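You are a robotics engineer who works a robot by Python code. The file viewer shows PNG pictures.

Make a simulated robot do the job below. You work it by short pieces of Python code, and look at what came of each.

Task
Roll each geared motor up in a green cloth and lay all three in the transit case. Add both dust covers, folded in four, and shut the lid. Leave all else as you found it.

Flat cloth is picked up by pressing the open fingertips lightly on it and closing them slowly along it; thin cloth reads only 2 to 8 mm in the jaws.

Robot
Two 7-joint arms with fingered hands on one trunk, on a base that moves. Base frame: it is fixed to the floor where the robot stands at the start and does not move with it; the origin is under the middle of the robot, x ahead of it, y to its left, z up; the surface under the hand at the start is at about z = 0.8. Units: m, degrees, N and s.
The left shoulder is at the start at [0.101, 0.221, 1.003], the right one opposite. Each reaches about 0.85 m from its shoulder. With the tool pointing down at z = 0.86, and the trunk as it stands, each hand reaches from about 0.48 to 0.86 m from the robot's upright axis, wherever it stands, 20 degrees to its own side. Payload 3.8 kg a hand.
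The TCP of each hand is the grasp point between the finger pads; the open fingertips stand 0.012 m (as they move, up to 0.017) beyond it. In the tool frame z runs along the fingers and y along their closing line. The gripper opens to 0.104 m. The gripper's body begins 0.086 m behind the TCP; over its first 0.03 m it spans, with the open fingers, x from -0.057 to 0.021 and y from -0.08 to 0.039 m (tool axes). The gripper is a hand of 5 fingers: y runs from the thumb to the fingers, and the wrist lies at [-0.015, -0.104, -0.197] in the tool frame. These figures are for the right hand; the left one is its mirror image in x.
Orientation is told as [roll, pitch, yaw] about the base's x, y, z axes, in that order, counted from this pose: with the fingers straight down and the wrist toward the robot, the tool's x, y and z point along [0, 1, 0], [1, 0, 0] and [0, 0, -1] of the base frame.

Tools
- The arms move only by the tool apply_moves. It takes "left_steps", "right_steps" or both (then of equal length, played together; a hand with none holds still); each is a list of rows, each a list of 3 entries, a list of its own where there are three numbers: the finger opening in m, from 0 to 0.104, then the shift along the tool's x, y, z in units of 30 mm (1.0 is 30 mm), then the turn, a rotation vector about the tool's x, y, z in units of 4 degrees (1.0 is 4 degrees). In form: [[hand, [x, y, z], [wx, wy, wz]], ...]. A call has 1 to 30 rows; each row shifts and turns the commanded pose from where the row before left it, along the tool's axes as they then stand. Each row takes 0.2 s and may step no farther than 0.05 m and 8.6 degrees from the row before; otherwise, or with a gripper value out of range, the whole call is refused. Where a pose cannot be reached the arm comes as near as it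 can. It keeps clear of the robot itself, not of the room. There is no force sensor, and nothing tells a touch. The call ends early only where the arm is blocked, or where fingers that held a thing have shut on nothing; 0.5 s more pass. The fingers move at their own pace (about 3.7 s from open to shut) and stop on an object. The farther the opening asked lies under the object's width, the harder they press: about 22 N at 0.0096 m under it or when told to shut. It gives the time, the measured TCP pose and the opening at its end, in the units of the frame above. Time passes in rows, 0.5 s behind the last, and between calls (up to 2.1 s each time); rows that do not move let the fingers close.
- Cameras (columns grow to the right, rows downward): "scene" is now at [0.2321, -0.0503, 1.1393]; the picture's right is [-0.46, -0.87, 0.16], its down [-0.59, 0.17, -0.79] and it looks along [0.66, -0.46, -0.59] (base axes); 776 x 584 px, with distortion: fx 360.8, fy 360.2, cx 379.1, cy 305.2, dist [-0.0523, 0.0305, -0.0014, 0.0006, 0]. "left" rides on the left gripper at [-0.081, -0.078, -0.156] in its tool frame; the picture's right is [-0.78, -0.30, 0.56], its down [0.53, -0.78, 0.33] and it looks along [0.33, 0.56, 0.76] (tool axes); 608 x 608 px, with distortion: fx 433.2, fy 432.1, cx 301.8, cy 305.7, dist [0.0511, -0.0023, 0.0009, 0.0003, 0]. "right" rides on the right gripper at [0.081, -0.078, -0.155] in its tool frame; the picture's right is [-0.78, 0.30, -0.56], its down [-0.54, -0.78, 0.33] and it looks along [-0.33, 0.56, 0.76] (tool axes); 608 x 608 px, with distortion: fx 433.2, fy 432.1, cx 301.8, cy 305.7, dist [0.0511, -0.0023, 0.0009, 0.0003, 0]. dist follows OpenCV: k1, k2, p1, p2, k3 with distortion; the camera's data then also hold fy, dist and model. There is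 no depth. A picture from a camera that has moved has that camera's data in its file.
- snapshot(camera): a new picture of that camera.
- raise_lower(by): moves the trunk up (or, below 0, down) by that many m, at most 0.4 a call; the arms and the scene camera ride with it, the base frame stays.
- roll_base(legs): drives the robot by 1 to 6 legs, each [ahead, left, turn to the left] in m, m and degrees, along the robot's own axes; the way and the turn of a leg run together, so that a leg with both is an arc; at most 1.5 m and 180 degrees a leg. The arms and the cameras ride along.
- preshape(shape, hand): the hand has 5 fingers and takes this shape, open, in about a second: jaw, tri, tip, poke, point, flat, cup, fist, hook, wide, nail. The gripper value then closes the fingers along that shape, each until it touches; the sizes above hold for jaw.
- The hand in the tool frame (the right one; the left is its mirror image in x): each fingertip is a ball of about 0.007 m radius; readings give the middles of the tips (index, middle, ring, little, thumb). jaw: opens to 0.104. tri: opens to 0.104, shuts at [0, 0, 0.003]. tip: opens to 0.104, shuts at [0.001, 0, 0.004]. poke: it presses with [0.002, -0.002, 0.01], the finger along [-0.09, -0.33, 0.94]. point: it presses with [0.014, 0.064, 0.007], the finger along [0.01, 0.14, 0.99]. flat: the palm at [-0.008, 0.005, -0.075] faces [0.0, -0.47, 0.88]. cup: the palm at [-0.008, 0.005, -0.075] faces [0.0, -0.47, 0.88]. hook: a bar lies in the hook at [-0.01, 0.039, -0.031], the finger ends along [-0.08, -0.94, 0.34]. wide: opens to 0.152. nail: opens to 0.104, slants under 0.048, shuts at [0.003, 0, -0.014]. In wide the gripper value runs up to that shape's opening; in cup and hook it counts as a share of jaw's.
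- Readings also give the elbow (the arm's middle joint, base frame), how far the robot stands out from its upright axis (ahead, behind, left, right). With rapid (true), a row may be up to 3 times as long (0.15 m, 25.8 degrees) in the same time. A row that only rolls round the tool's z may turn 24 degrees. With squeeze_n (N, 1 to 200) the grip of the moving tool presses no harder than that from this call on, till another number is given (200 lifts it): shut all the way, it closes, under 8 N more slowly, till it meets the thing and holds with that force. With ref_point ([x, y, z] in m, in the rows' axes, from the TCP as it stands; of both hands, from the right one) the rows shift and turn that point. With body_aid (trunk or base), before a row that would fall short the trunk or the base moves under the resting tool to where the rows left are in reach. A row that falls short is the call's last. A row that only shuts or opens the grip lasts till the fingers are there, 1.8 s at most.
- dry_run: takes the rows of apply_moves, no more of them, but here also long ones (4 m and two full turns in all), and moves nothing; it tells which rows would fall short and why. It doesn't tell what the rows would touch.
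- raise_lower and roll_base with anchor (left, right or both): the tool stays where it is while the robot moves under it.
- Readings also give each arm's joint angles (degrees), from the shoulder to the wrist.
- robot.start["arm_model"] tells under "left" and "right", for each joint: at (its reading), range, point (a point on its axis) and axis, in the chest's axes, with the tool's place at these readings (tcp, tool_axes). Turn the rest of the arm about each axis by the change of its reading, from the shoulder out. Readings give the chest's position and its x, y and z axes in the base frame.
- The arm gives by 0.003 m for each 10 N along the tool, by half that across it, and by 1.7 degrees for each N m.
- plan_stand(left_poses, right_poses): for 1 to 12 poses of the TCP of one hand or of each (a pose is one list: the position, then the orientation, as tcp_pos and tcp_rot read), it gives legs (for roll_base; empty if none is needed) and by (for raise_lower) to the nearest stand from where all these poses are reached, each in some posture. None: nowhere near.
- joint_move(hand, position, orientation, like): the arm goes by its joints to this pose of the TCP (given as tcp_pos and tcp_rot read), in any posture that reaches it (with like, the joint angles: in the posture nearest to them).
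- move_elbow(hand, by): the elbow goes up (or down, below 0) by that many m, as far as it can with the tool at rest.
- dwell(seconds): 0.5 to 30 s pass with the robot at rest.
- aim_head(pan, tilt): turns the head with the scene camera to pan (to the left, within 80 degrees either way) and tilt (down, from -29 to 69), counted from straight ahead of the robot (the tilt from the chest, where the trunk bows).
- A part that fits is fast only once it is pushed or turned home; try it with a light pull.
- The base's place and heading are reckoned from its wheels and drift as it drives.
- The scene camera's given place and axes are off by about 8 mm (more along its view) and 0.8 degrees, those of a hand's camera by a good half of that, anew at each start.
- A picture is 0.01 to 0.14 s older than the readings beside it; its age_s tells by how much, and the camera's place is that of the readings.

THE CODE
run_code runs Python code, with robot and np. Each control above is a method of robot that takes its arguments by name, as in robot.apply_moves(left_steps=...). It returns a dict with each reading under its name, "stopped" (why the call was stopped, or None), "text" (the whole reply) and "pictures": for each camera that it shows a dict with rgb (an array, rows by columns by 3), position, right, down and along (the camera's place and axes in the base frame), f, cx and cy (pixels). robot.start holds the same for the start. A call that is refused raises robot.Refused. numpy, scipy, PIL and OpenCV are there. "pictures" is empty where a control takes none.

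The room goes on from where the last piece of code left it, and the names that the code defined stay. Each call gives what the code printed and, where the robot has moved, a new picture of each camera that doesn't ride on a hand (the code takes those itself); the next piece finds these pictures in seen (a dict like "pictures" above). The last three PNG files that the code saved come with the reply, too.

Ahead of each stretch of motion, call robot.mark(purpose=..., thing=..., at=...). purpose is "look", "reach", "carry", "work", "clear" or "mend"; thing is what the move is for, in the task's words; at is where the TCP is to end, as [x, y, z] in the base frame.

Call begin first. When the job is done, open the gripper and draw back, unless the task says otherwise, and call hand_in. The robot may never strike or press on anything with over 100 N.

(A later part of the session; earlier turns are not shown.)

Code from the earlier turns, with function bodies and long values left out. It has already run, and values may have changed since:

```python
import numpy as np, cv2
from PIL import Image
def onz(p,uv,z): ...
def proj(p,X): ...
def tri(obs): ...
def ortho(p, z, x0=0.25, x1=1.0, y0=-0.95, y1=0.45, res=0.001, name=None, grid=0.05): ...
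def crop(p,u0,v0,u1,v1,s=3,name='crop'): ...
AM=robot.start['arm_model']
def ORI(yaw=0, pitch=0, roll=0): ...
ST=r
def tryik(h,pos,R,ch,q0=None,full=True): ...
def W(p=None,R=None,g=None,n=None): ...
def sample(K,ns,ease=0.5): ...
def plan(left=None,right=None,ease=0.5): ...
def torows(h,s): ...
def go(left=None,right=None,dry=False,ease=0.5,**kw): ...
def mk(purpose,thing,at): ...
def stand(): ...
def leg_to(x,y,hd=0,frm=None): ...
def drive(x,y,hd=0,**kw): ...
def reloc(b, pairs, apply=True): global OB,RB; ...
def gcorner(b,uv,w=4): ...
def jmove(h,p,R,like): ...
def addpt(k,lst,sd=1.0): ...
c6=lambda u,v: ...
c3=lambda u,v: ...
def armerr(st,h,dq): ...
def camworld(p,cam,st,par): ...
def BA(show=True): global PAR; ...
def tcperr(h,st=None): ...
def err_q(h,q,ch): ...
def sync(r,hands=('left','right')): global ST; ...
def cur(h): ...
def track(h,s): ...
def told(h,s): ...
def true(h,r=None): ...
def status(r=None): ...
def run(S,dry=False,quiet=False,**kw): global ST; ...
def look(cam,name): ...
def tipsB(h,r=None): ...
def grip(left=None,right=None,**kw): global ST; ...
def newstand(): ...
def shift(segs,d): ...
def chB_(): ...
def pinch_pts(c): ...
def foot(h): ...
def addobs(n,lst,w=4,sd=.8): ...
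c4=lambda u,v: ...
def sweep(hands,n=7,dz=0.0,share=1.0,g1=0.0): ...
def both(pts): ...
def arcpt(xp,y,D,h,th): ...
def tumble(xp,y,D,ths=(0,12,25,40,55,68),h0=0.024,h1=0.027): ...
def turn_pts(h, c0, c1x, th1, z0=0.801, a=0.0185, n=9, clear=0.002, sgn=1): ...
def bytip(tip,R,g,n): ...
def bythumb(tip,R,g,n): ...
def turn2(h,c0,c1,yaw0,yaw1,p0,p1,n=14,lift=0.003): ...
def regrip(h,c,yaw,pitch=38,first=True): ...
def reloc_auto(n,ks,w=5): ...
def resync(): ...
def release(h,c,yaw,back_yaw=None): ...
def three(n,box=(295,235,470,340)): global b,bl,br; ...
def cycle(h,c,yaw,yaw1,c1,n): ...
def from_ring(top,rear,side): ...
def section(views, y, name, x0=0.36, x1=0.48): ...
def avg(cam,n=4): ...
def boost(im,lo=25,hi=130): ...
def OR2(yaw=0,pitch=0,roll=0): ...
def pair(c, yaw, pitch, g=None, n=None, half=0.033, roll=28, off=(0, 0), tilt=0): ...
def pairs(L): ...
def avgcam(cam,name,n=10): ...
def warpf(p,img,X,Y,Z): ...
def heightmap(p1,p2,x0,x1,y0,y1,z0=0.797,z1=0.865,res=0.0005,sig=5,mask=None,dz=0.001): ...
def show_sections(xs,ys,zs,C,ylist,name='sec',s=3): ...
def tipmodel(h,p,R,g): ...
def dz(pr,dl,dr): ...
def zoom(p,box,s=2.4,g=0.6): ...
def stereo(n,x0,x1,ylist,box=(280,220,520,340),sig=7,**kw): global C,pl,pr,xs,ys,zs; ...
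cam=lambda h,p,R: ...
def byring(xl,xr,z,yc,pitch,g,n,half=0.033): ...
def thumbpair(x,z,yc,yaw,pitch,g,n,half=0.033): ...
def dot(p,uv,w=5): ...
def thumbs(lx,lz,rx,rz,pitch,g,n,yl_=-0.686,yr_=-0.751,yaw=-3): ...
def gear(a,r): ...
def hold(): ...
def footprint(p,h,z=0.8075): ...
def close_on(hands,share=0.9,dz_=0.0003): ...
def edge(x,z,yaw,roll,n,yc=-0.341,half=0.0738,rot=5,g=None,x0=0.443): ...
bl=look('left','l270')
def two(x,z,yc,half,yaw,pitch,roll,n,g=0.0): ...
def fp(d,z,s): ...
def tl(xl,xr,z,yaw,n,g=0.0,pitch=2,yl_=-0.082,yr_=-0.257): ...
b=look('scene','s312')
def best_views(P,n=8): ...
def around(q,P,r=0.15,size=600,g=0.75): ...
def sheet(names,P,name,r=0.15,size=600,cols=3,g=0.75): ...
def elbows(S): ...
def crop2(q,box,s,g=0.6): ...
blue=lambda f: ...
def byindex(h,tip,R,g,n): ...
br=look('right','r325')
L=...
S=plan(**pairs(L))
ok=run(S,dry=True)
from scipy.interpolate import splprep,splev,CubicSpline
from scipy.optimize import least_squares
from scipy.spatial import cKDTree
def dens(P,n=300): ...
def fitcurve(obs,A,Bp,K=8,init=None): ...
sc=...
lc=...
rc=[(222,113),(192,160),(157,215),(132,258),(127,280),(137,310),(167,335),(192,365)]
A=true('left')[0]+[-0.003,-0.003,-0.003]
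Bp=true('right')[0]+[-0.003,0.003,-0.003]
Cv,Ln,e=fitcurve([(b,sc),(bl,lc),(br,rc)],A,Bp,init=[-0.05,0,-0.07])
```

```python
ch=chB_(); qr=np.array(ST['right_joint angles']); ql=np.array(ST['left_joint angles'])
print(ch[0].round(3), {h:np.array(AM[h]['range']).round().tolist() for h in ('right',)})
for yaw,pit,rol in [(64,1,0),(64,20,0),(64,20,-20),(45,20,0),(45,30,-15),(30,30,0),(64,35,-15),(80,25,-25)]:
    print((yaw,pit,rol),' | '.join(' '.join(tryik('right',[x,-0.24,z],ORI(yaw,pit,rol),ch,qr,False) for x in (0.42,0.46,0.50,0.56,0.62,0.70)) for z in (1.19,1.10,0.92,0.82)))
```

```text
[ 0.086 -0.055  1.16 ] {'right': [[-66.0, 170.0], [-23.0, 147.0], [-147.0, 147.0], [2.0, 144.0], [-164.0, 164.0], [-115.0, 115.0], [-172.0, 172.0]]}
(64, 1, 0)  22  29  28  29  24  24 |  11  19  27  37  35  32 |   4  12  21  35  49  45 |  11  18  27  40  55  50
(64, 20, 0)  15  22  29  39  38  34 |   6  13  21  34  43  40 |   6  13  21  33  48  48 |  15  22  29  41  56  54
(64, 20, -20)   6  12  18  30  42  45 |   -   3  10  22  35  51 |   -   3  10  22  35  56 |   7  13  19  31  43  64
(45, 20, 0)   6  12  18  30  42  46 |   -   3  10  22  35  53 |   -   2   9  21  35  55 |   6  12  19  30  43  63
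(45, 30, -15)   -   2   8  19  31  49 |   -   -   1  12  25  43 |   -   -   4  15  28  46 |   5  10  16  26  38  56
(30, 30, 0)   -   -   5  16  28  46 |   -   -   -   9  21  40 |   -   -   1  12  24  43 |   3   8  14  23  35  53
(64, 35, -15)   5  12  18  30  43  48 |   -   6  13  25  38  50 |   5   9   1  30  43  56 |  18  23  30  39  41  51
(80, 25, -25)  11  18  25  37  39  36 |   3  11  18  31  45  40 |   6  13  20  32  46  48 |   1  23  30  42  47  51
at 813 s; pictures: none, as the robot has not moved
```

```python
mk('work','dust cover (blue)',[0.50,-0.10,1.18])
L=[two(0.60,1.05,-0.085,0.125,63,1,0,4),two(0.555,1.13,-0.097,0.137,63,1,0,4),two(0.50,1.18,-0.10,0.139,63,1,0,5)]
S=plan(**pairs(L)); ok=run(S,dry=True); elbows(S)
if ok:
    run(S); three(328,(200,0,600,380)); crop(b,200,0,600,380,3,'c0')
```

```text
13 rows: every row is in reach
left elbow zmin 1.06 end [0.35 0.35 1.15] margin 20.0 j 5 qend [ 90.  43. -41. 110.  98. -95.   4.]
right elbow zmin 1.09 end [ 0.29 -0.52  1.16] margin 24.0 j 5 qend [ 94.  61. -46. 109. 110. -91.  -9.]
!! stopped in row 13 (right hand): the held thing left the tool; the commanded pose is now the measured one []
left B [0.5007 0.0397 1.1789] lag [ 0.8  0.9 -1.4] ang 0.2 w 0.0 q [ 87  40 -36 110  95 -99   4] elb [0.36 0.34 1.13]
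right B [ 0.5007 -0.2395  1.1791] lag [ 0.6 -0.5 -1. ] ang 0.3 w 0.0 q [ 92  61 -43 108 109 -92 -10] elb [ 0.29 -0.52  1.16]
t 816.3 stopped stopped in row 13 (right hand): the held thing left the tool; the commanded pose is now the measured one
Traceback (most recent call last):
  File "code262", line 5, in <module>
    run(S); three(328,(200,0,600,380)); crop(b,200,0,600,380,3,'c0')
    ~~~^^^
  File "code20", line 50, in run
    print('!!',r['stopped'],[l for l in r['text'].split('\n') if 'short' in l]); status(); sync(r,list(S)); raise RuntimeError('stopped')
                                                                                                            ^^^^^^^^^^^^^^^^^^^^^^^^^^^^^
RuntimeError: stopped
at 817 s; pictures: scene
```

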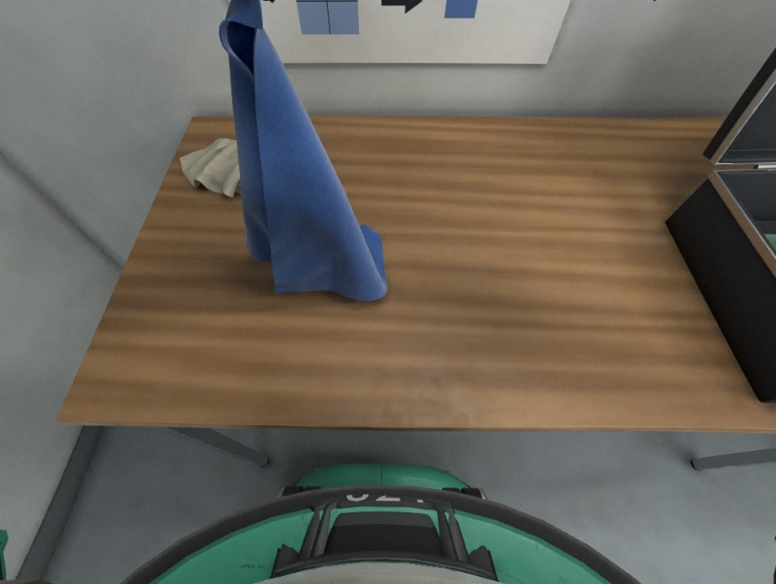

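```python
three(328); crop(b,180,0,440,330,3,'c0'); print(np.array(ST['left_fingertips']).round(4),np.array(ST['right_fingertips']).round(4))
```

```text
[[-0.0061  0.0115  0.0052]
 [ 0.0106  0.0048  0.0028]
 [ 0.0273  0.0014 -0.001 ]
 [ 0.042   0.0042 -0.0124]
 [-0.0044 -0.0008 -0.0006]] [[ 0.0067  0.0023  0.0036]
 [-0.0107  0.0038  0.0029]
 [-0.0279  0.0036  0.0015]
 [-0.0429  0.005  -0.0115]
 [-0.0009 -0.0043  0.0007]]
at 820 s; pictures: s328.png, c1.png, c0.png
```

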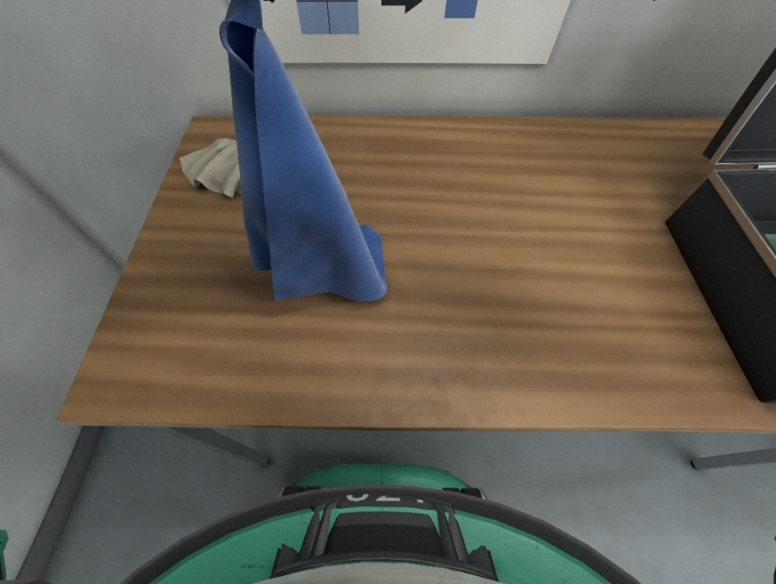

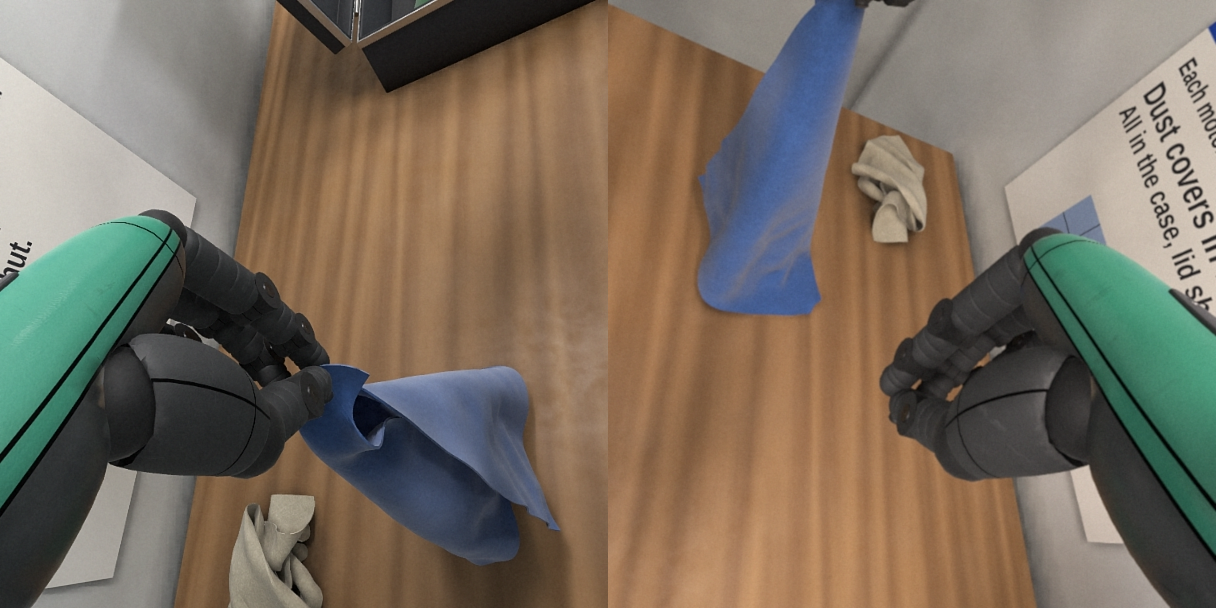

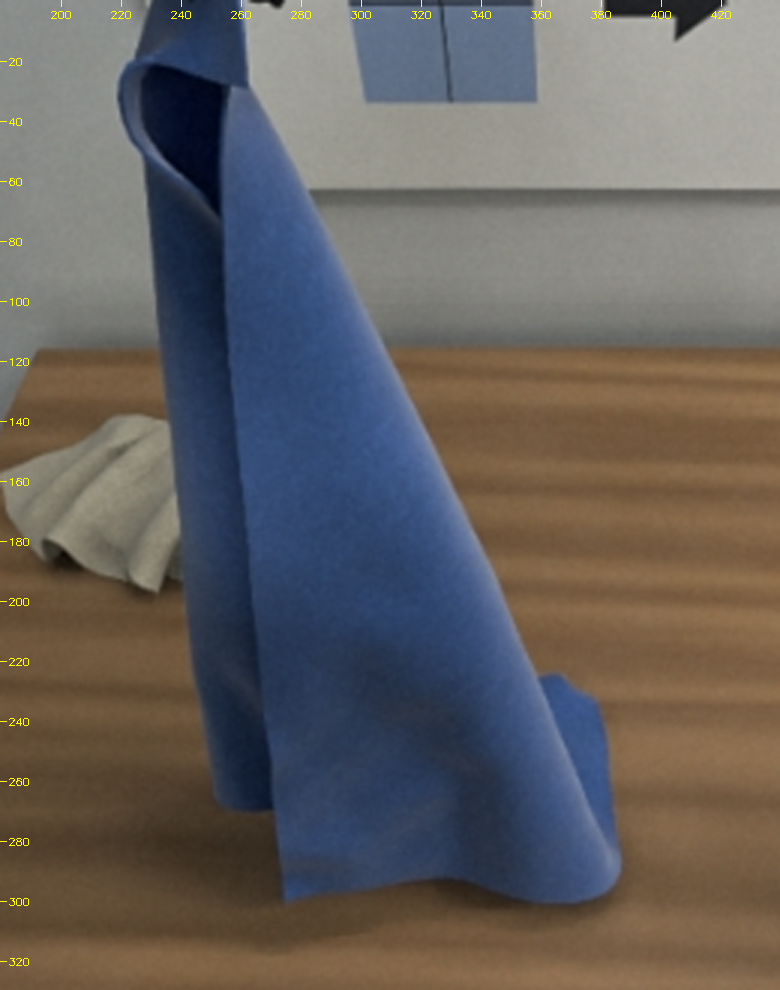

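```python
three(329)
Image.fromarray(np.hstack([crop2(bl,(440,340,608,590),3),crop2(br,(60,90,240,340),3),crop2(b,(230,100,400,350),3)])).save('c0.png')
```

```text
at 820 s; pictures: s329.png, c1.png, c0.png
```

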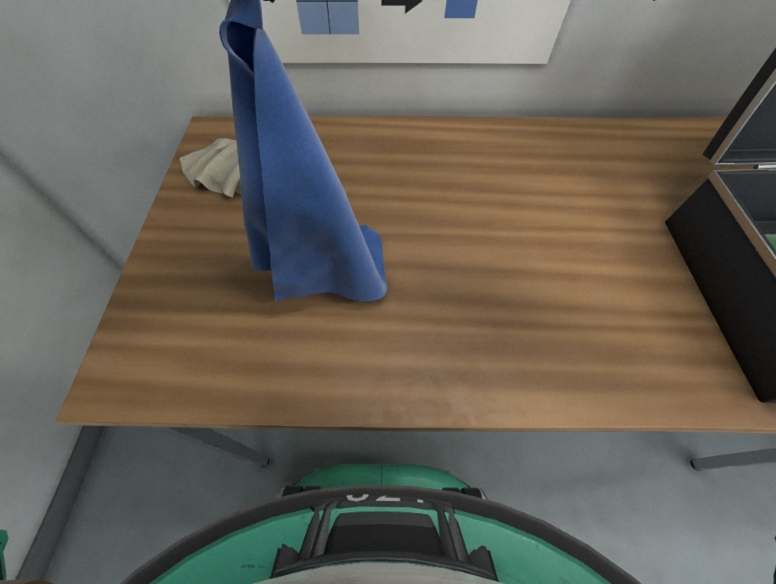

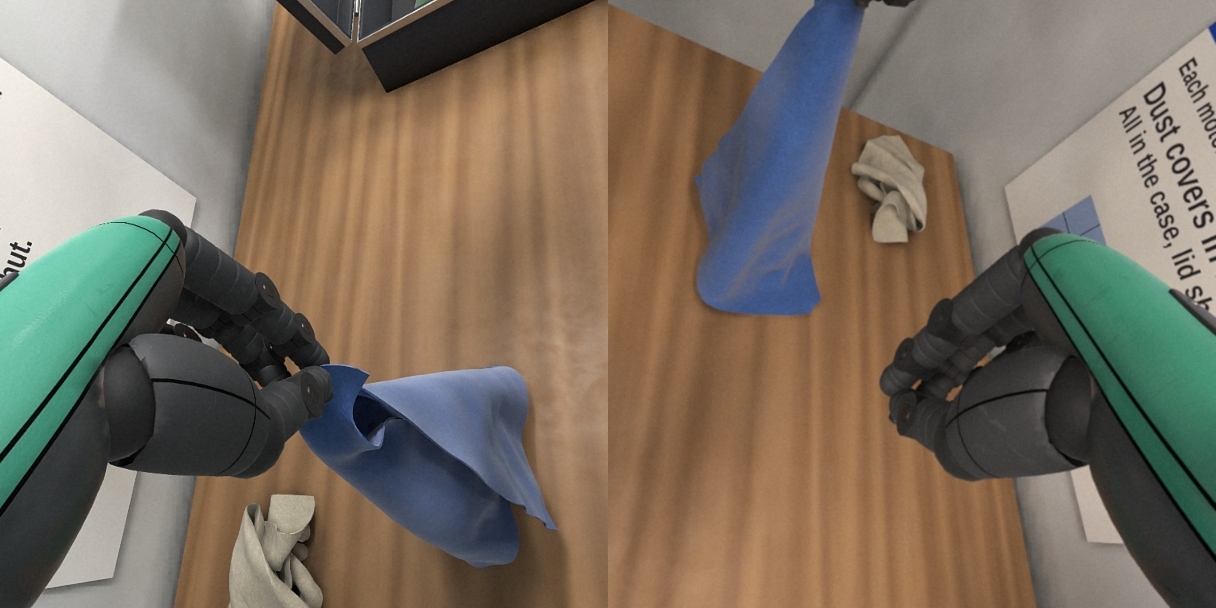

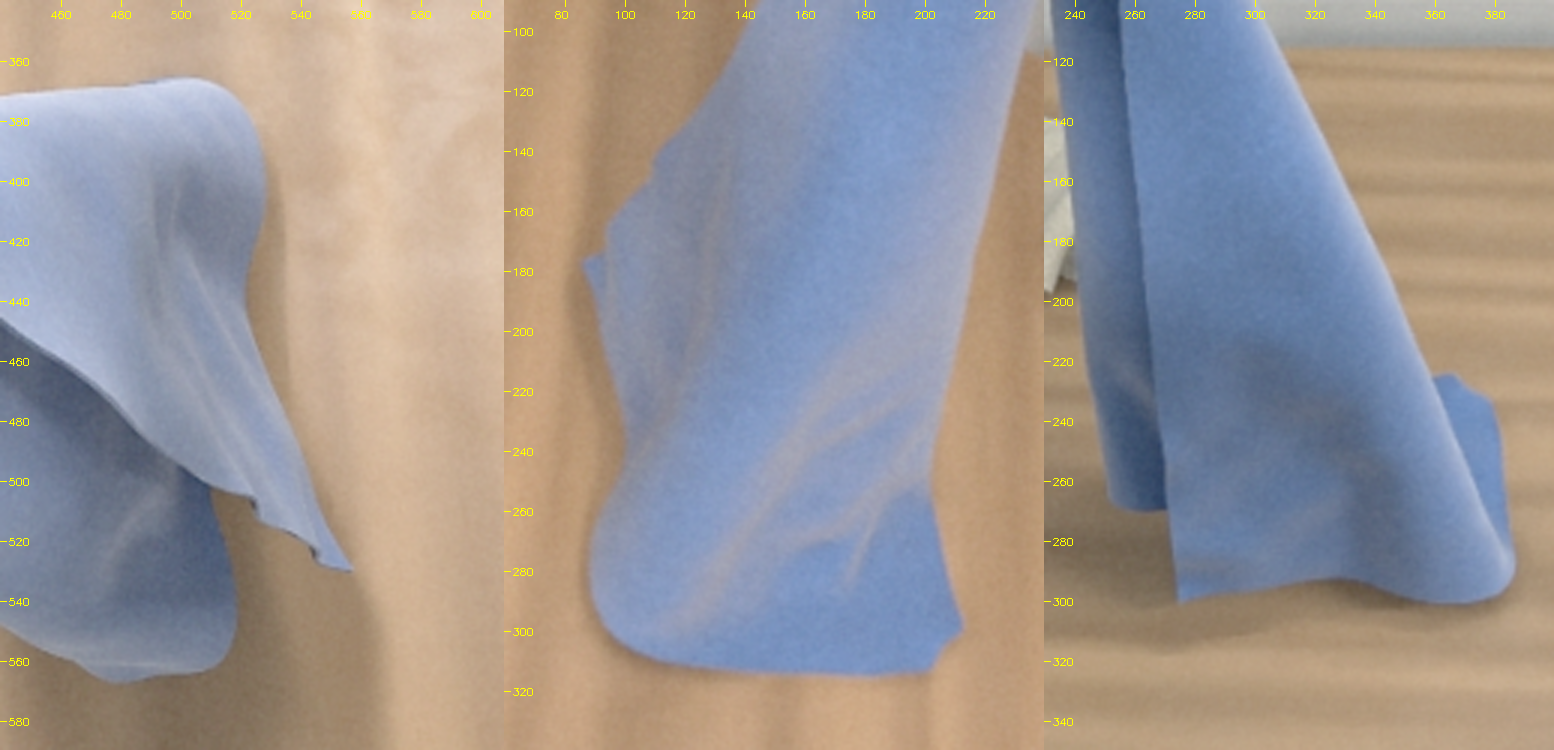

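```python
X,e=tri([(b,(274.5,300)),(bl,(557,529)),(br,(86,177))]); print(X,e,np.linalg.norm(X-true('left')[0]))
print(tri([(b,(330,292)),(bl,(522,440)),(br,(100,240))]))
print(onz(br,[(203,313),(212,299),(90,290),(120,311)],0.802).round(3), onz(b,[(365,225),(380,234)],0.802).round(3))
print(tri([(b,(255,269)),(bl,(510,560))]))
```

```text
[0.4537 0.0945 0.8459] [array([-0.2,  0.2]), array([-0.1, -0.5]), array([ 0.2, -0. ])] 0.34070054143676015
(array([0.4763, 0.0211, 0.8309]), [array([0. , 0.6]), array([-0.3, -0.5]), array([ 0.6, -0.4])])
[[ 0.616 -0.046  0.802]
 [ 0.63  -0.022  0.802]
 [ 0.474 -0.034  0.802]
 [ 0.509 -0.057  0.802]] [[ 0.632 -0.023  0.802]
 [ 0.612 -0.049  0.802]]
(array([0.4888, 0.1219, 0.8692]), [array([-0.7,  0.3]), array([-0.8, -1.3])])
at 820 s; pictures: none, as the robot has not moved
```

```python
mk('mend','dust cover (blue)',[0.745,-0.02,0.99])
L=[(W([0.56,-0.01,1.155],ORI(-61,1),0.0,4),W([0.49,-0.245,1.12],ORI(58,1),0.01,4)),
   (W([0.635,-0.025,1.11],ORI(-57,2,3),0.0,4),W([0.485,-0.23,1.05],ORI(48,1),0.025,4)),
   (W([0.70,-0.025,1.05],ORI(-53,3,6),0.0,4),W([0.485,-0.19,0.99],ORI(38,0),0.04,4)),
   (W([0.74,-0.022,0.99],ORI(-50,4,8),0.0,4),W([0.485,-0.14,0.94],ORI(30,-2),0.04,4))]
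S=plan(**pairs(L)); ok=run(S,dry=True); elbows(S)
if ok:
    run(S); three(330); crop(b,230,100,470,340,4,'c0')
```

```text
16 rows: every row is in reach
left elbow zmin 1.09 end [0.4  0.25 1.09] margin 17.0 j 5 qend [ 83.  21. -60.  70.  67. -65. -11.]
right elbow zmin 1.08 end [ 0.29 -0.51  1.08] margin 7.0 j 3 qend [ 70.  57. -65. 135.  56. -76.  45.]
left B [ 0.7401 -0.0221  0.99  ] lag [ 0.1  0.1 -0.2] ang 0.2 w 0.0003 q [ 80  20 -56  70  64 -68 -13] elb [0.4  0.25 1.09]
right B [ 0.4855 -0.1399  0.9399] lag [ 0.5  0.1 -0.1] ang 0.3 w 0.0403 q [ 69  57 -64 135  56 -76  44] elb [ 0.29 -0.51  1.08]
t 823.9 stopped None
at 824 s; pictures: scene, s330.png, c1.png, c0.png
```

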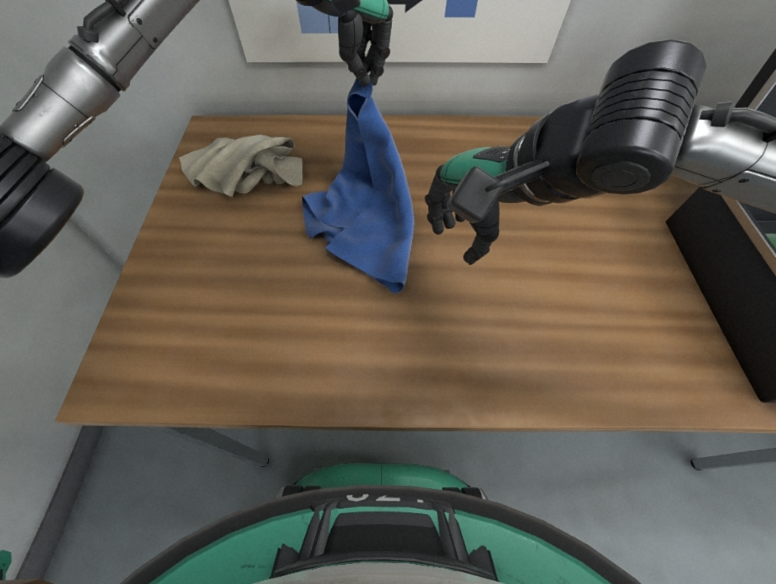

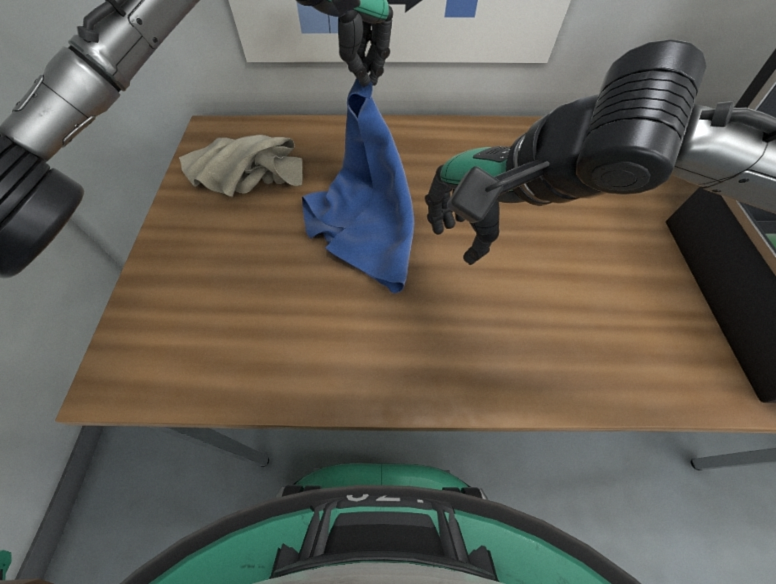

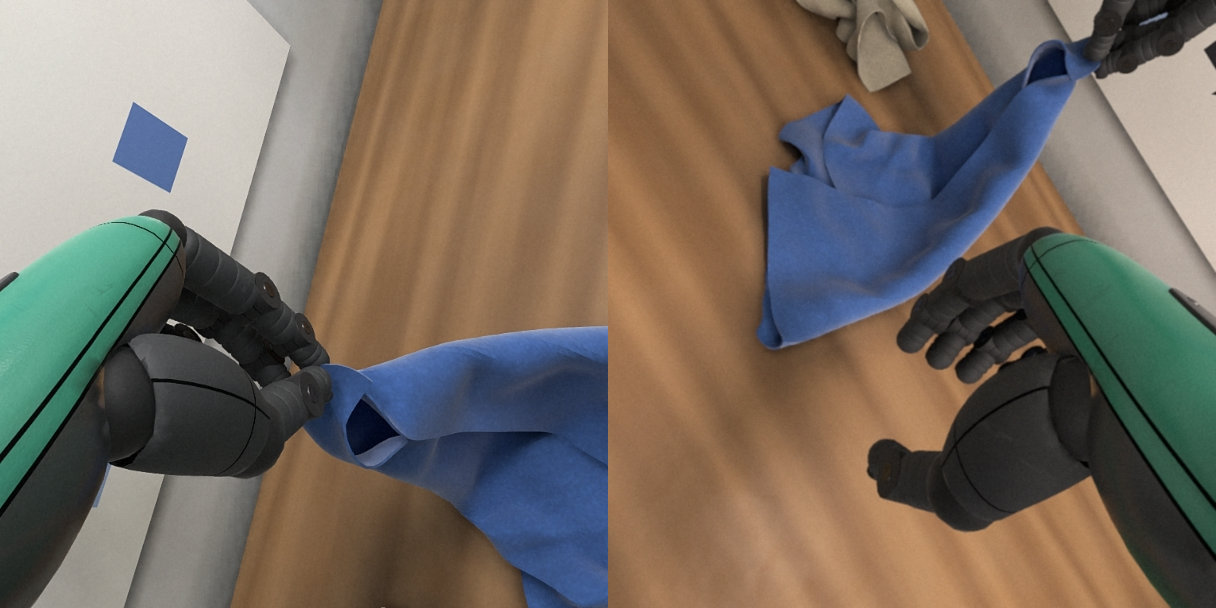

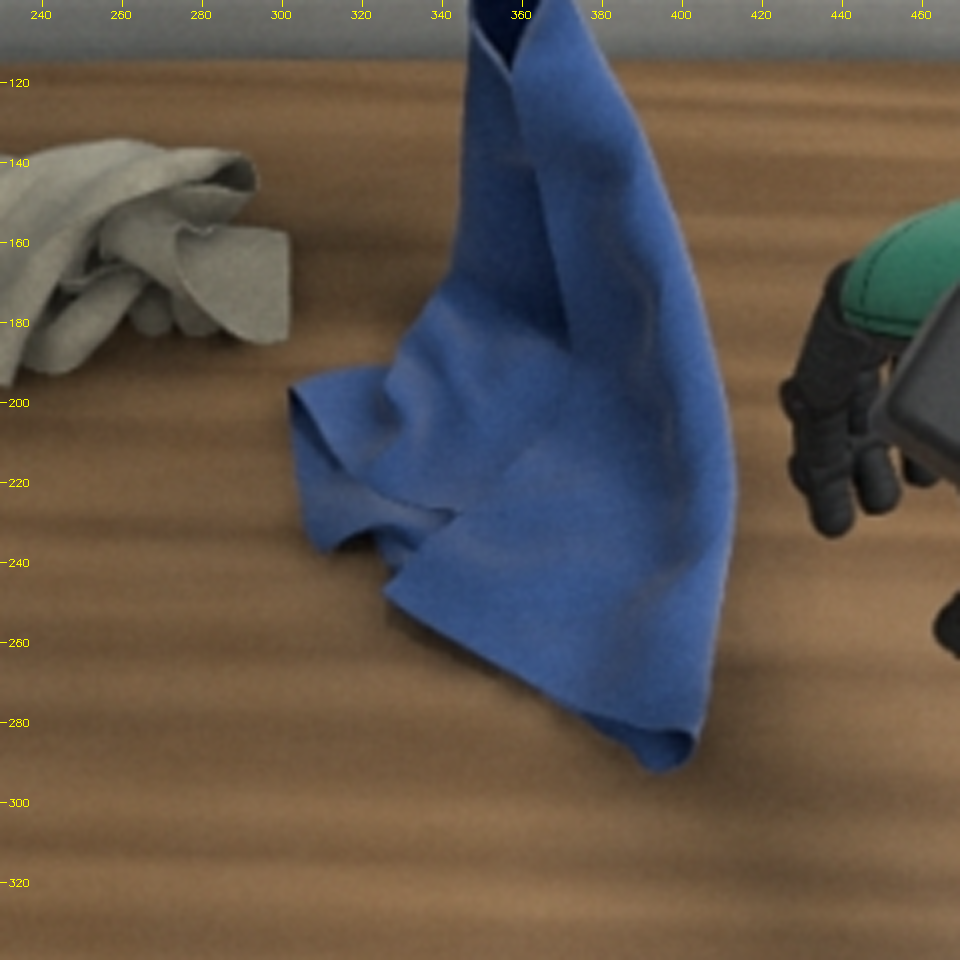

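```python
pr=avgcam('right','r331a',10); ps=avgcam('scene','s331a',10)
print(tri([(ps,(326,247)),(pr,(162,168))]), tri([(ps,(311,237)),(pr,(171,133))]), tri([(ps,(302,197)),(pr,(239,95))]),tri([(ps,(402,283)),(pr,(174,344))]))
Image.fromarray(np.hstack([crop2(pr,(135,80,335,360),4),crop2(ps,(290,160,415,300),8)])).save('c0.png')
Image.fromarray(np.hstack([ortho(ps,0.808,0.44,0.76,-0.12,0.14,0.0004,grid=0.02),ortho(pr,0.808,0.44,0.76,-0.12,0.14,0.0004,grid=0.02)])).save('c1.png')
```

```text
(array([0.568 , 0.0365, 0.8179]), [array([0.2, 0.5]), array([ 0.7, -0.9])]) (array([0.5952, 0.0649, 0.8123]), [array([-0.1, -0.4]), array([-0.6,  0.7])]) (array([0.6916, 0.0926, 0.8079]), [array([-0. , -0.3]), array([-0.5,  0.3])]) (array([ 0.501 , -0.0841,  0.8181]), [array([0.7, 0.5]), array([ 0.1, -2. ])])
at 824 s; pictures: s331a.png, c0.png, c1.png
```

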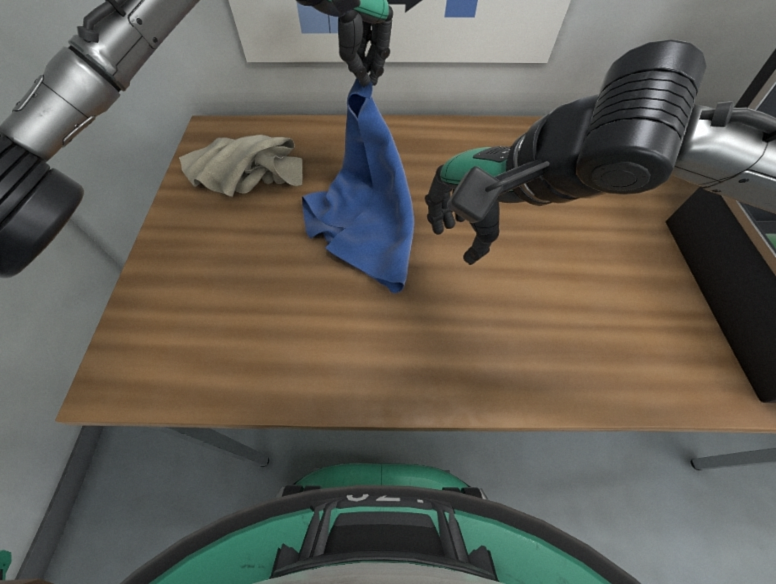

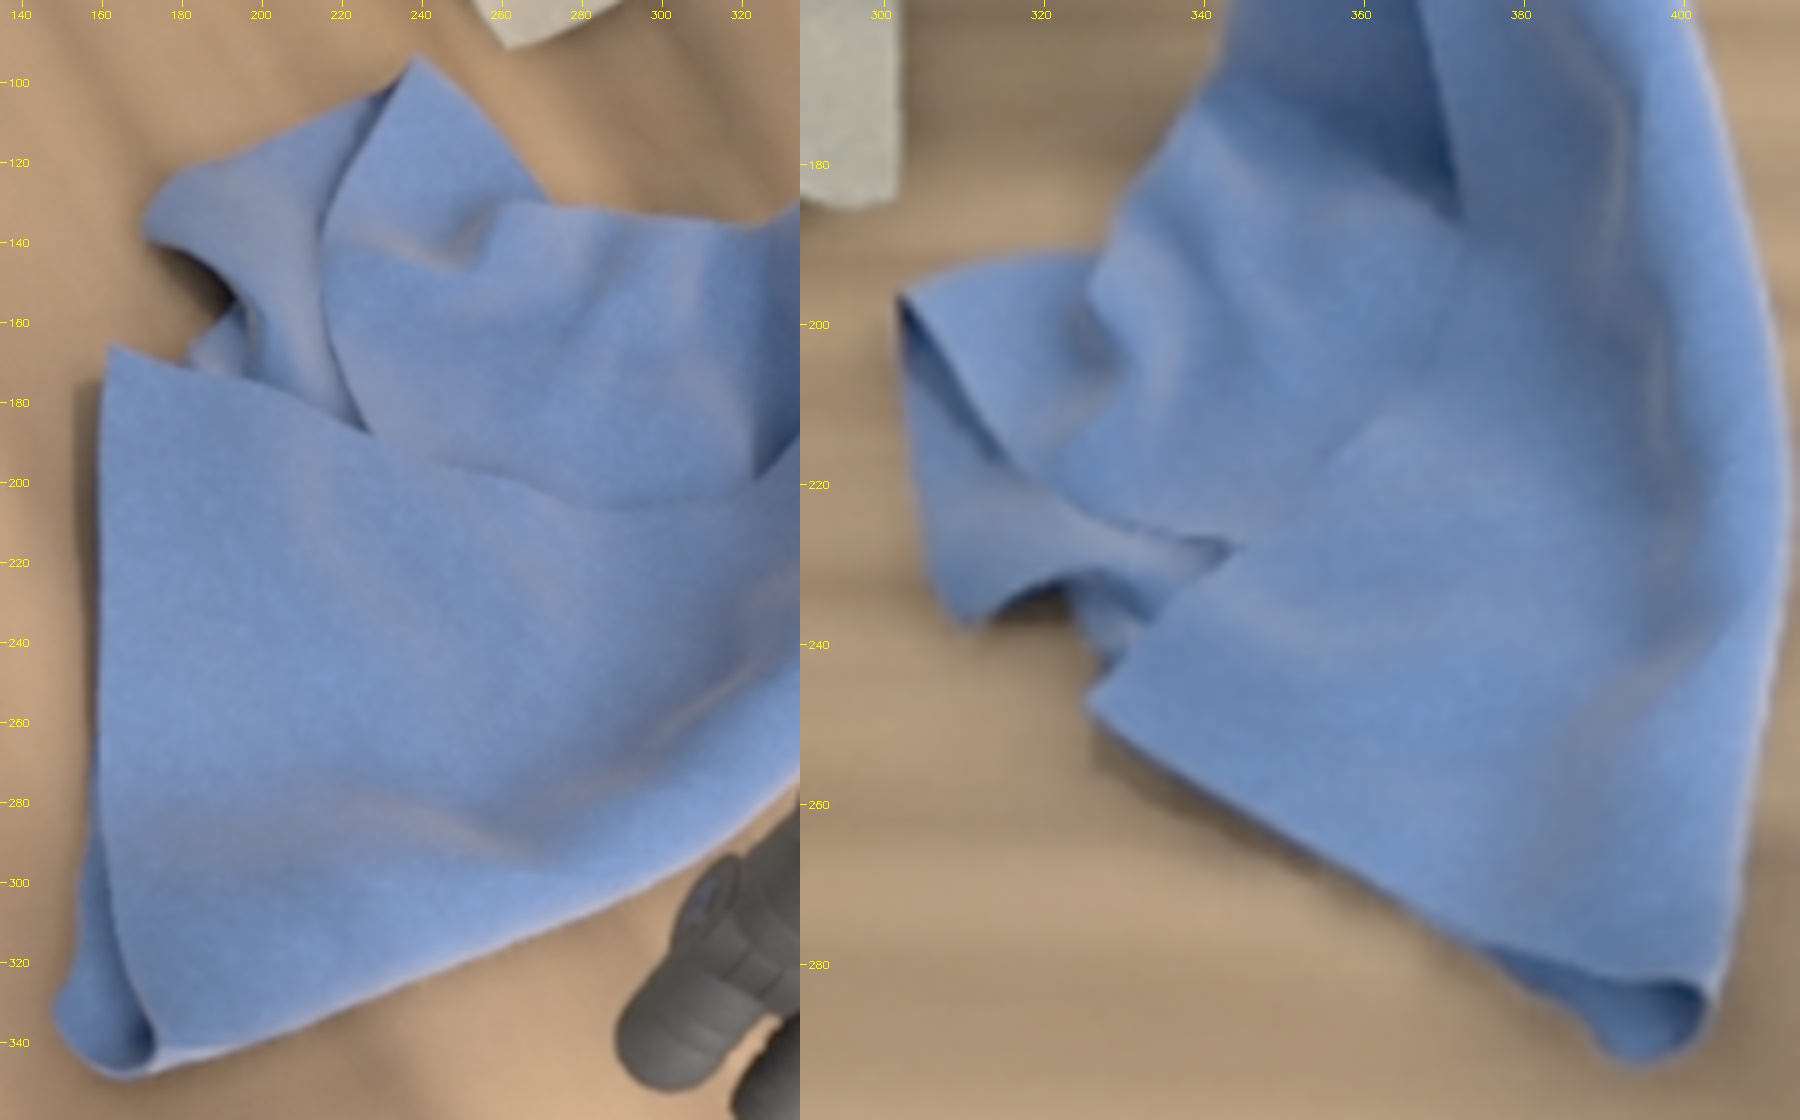

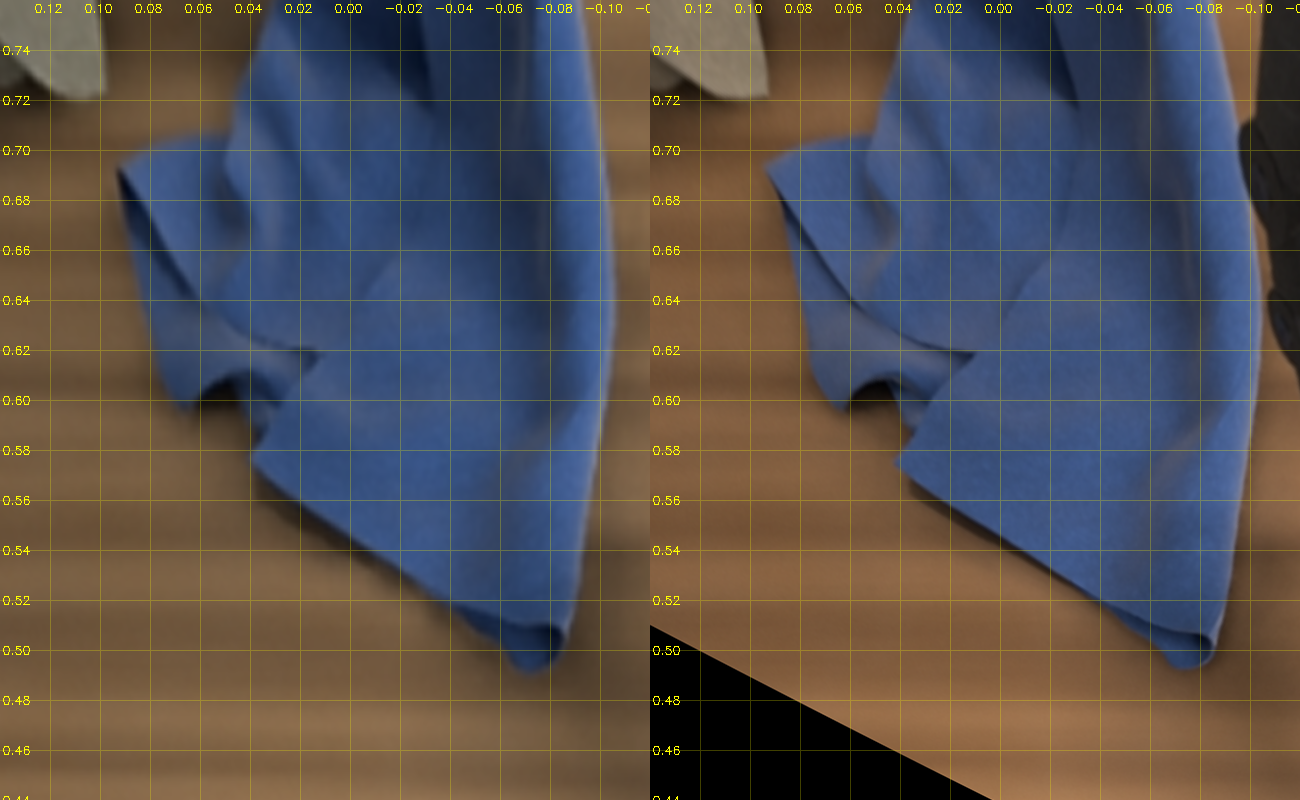

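```python
ch=chB_(); qr=np.array(ST['right_joint angles'])
for yaw in (-30,-15,0,20,60):
    for p in ([0.595,0.015,0.815],[0.54,0.025,0.811],[0.52,0.04,0.811]):
        print(yaw,p,tryik('right',p,ORI(yaw,1),ch,qr))
xs,ys,zs,C=heightmap(ps,pr,0.52,0.70,-0.06,0.07,sig=8,z1=0.85,mask=blue)
show_sections(xs,ys,zs,C,[0.03,0.02,0.01,0.0,-0.015,-0.03],s=3)
```

```text
-30 [0.595, 0.015, 0.815] OK  m 17 q[ 75   2 -88  79  31 -98 106] elb[ 0.4  -0.26  1.04]
-30 [0.54, 0.025, 0.811] OK  m 19 q[  87    1 -104   89   47  -96  123] elb[ 0.41 -0.25  1.09]
-30 [0.52, 0.04, 0.811] OK  m 12 q[  79    0  -98   89   39 -103  120] elb[ 0.4  -0.24  1.06]
-15 [0.595, 0.015, 0.815] OK  m 27 q[ 79   8 -94  87  34 -88  98] elb[ 0.4  -0.29  1.06]
-15 [0.54, 0.025, 0.811] OK  m 21 q[ 78   8 -96  95  33 -94 106] elb[ 0.4  -0.29  1.05]
-15 [0.52, 0.04, 0.811] OK  m 19 q[ 79   5 -97  96  34 -96 109] elb[ 0.4  -0.27  1.05]
0 [0.595, 0.015, 0.815] OK  m 34 q[ 74  14 -87  92  29 -81  82] elb[ 0.39 -0.31  1.04]
0 [0.54, 0.025, 0.811] OK  m 29 q[ 75  14 -92 100  28 -86  91] elb[ 0.39 -0.32  1.04]
0 [0.52, 0.04, 0.811] OK  m 27 q[ 76  11 -95 101  29 -88  94] elb[ 0.4  -0.3   1.04]
20 [0.595, 0.015, 0.815] OK  m 42 q[ 67  19 -80  94  30 -70  58] elb[ 0.38 -0.34  1.01]
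20 [0.54, 0.025, 0.811] OK  m 40 q[ 66  20 -83 104  26 -75  65] elb[ 0.37 -0.35  1.01]
20 [0.52, 0.04, 0.811] OK  m 38 q[ 66  18 -85 105  25 -77  69] elb[ 0.37 -0.34  1.01]
60 [0.595, 0.015, 0.815] OK  m 45 q[ 64  22 -71  88  59 -55   0] elb[ 0.37 -0.36  1.01]
60 [0.54, 0.025, 0.811] OK  m 45 q[ 61  25 -73  99  51 -57  10] elb[ 0.35 -0.37  0.99]
60 [0.52, 0.04, 0.811] OK  m 42 q[ 60  24 -74 102  48 -58  14] elb[ 0.35 -0.37  0.99]
at 824 s; pictures: sec.png
```

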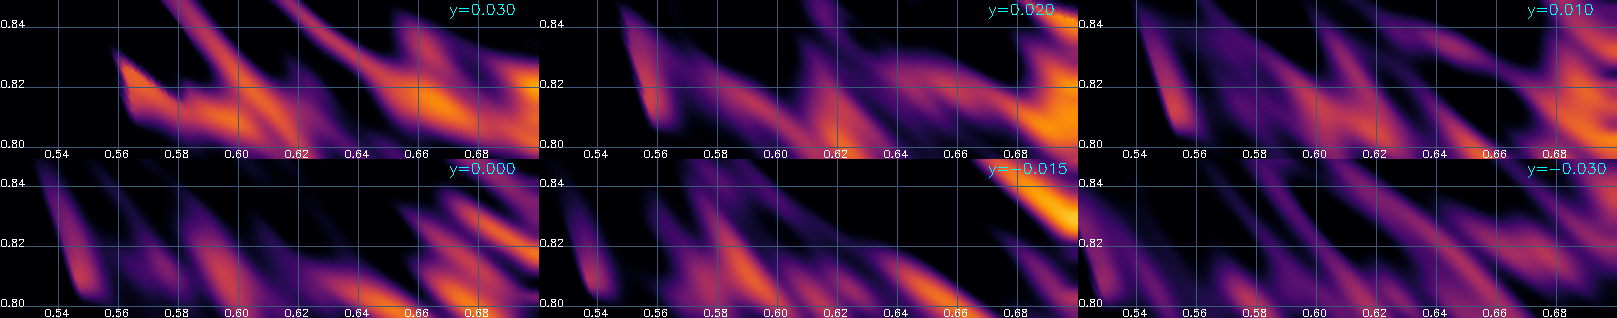

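```python
for yaw in (-25,-15,-5):
    for pit in (12,20,28):
        R=ORI(yaw,pit,0); w=bythumb([0.548,0.035,0.8105],R,0.04,1)
        print(yaw,pit,tryik('right',w['p'],R,ch,qr))
```

```text
-25 12 OK  m 10 q[  54   -1  -74   87   -6 -105   91] elb[ 0.34 -0.24  0.96]
-25 20 OK  m 14 q[ 34  -9 -60  87 -39 -98  75] elb[ 0.27 -0.21  0.9 ]
-25 28 OK  m 13 q[ 30 -10 -61  85 -50 -95  77] elb[ 0.25 -0.2   0.9 ]
-15 12 OK  m 16 q[ 58   5 -79  92   1 -99  88] elb[ 0.36 -0.27  0.97]
-15 20 OK  m 19 q[ 41   0 -67  93 -26 -96  77] elb[ 0.3  -0.25  0.92]
-15 28 OK  m 19 q[ 29  -4 -62  92 -46 -88  72] elb[ 0.25 -0.23  0.89]
-5 12 OK  m 24 q[ 58   9 -79  96   2 -91  82] elb[ 0.36 -0.29  0.97]
-5 20 OK  m 25 q[ 49   8 -75  98 -15 -90  78] elb[ 0.32 -0.28  0.94]
-5 28 OK  m 28 q[ 37   5 -69  98 -33 -85  73] elb[ 0.28 -0.27  0.9 ]
at 824 s; pictures: none, as the robot has not moved
```

```python
mk('mend','dust cover (blue)',[0.595,0.02,0.83])
tt_=np.array([0.570,0.024,0.836])
S=plan(right=[W([0.535,-0.05,0.90],ORI(10,6),0.04,None),bythumb(tt_,ORI(-14,15),0.038,None)])
ok=run(S,dry=True); elbows(S)
if ok:
    run(S); three(332); crop(b,230,100,470,340,4,'c0')
    print(tipsB('right').round(4))
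    Image.fromarray(np.hstack([crop2(dict(br,rgb=footprint(br,'right',0.815)),(150,250,430,550),3),crop2(bl,(328,308,608,608),3)])).save('c1.png')
```

```text
8 rows: every row is in reach
right elbow zmin 1.0 end [ 0.38 -0.28  1.  ] margin 9.0 j 3 qend [ 66.   7. -83.  93.   7. -98.  91.]
left B [ 0.7399 -0.0224  0.9904] lag [-0.1 -0.1  0.2] ang 0.1 w 0.0003 q [ 80  20 -56  71  64 -68 -13] elb [0.4  0.25 1.09]
right B [0.5947 0.0175 0.8462] lag [ 0.4 -0.5  0.4] ang 0.1 w 0.0389 q [ 64   8 -82  93   5 -97  90] elb [ 0.37 -0.29  1.  ]
t 826.0 stopped None
[[ 6.216e-01  1.640e-02  8.496e-01]
 [ 6.175e-01  3.000e-04  8.493e-01]
 [ 6.133e-01 -1.580e-02  8.517e-01]
 [ 6.079e-01 -2.890e-02  8.650e-01]
 [ 5.703e-01  2.400e-02  8.366e-01]]
at 826 s; pictures: scene, s332.png, c0.png, c1.png
```

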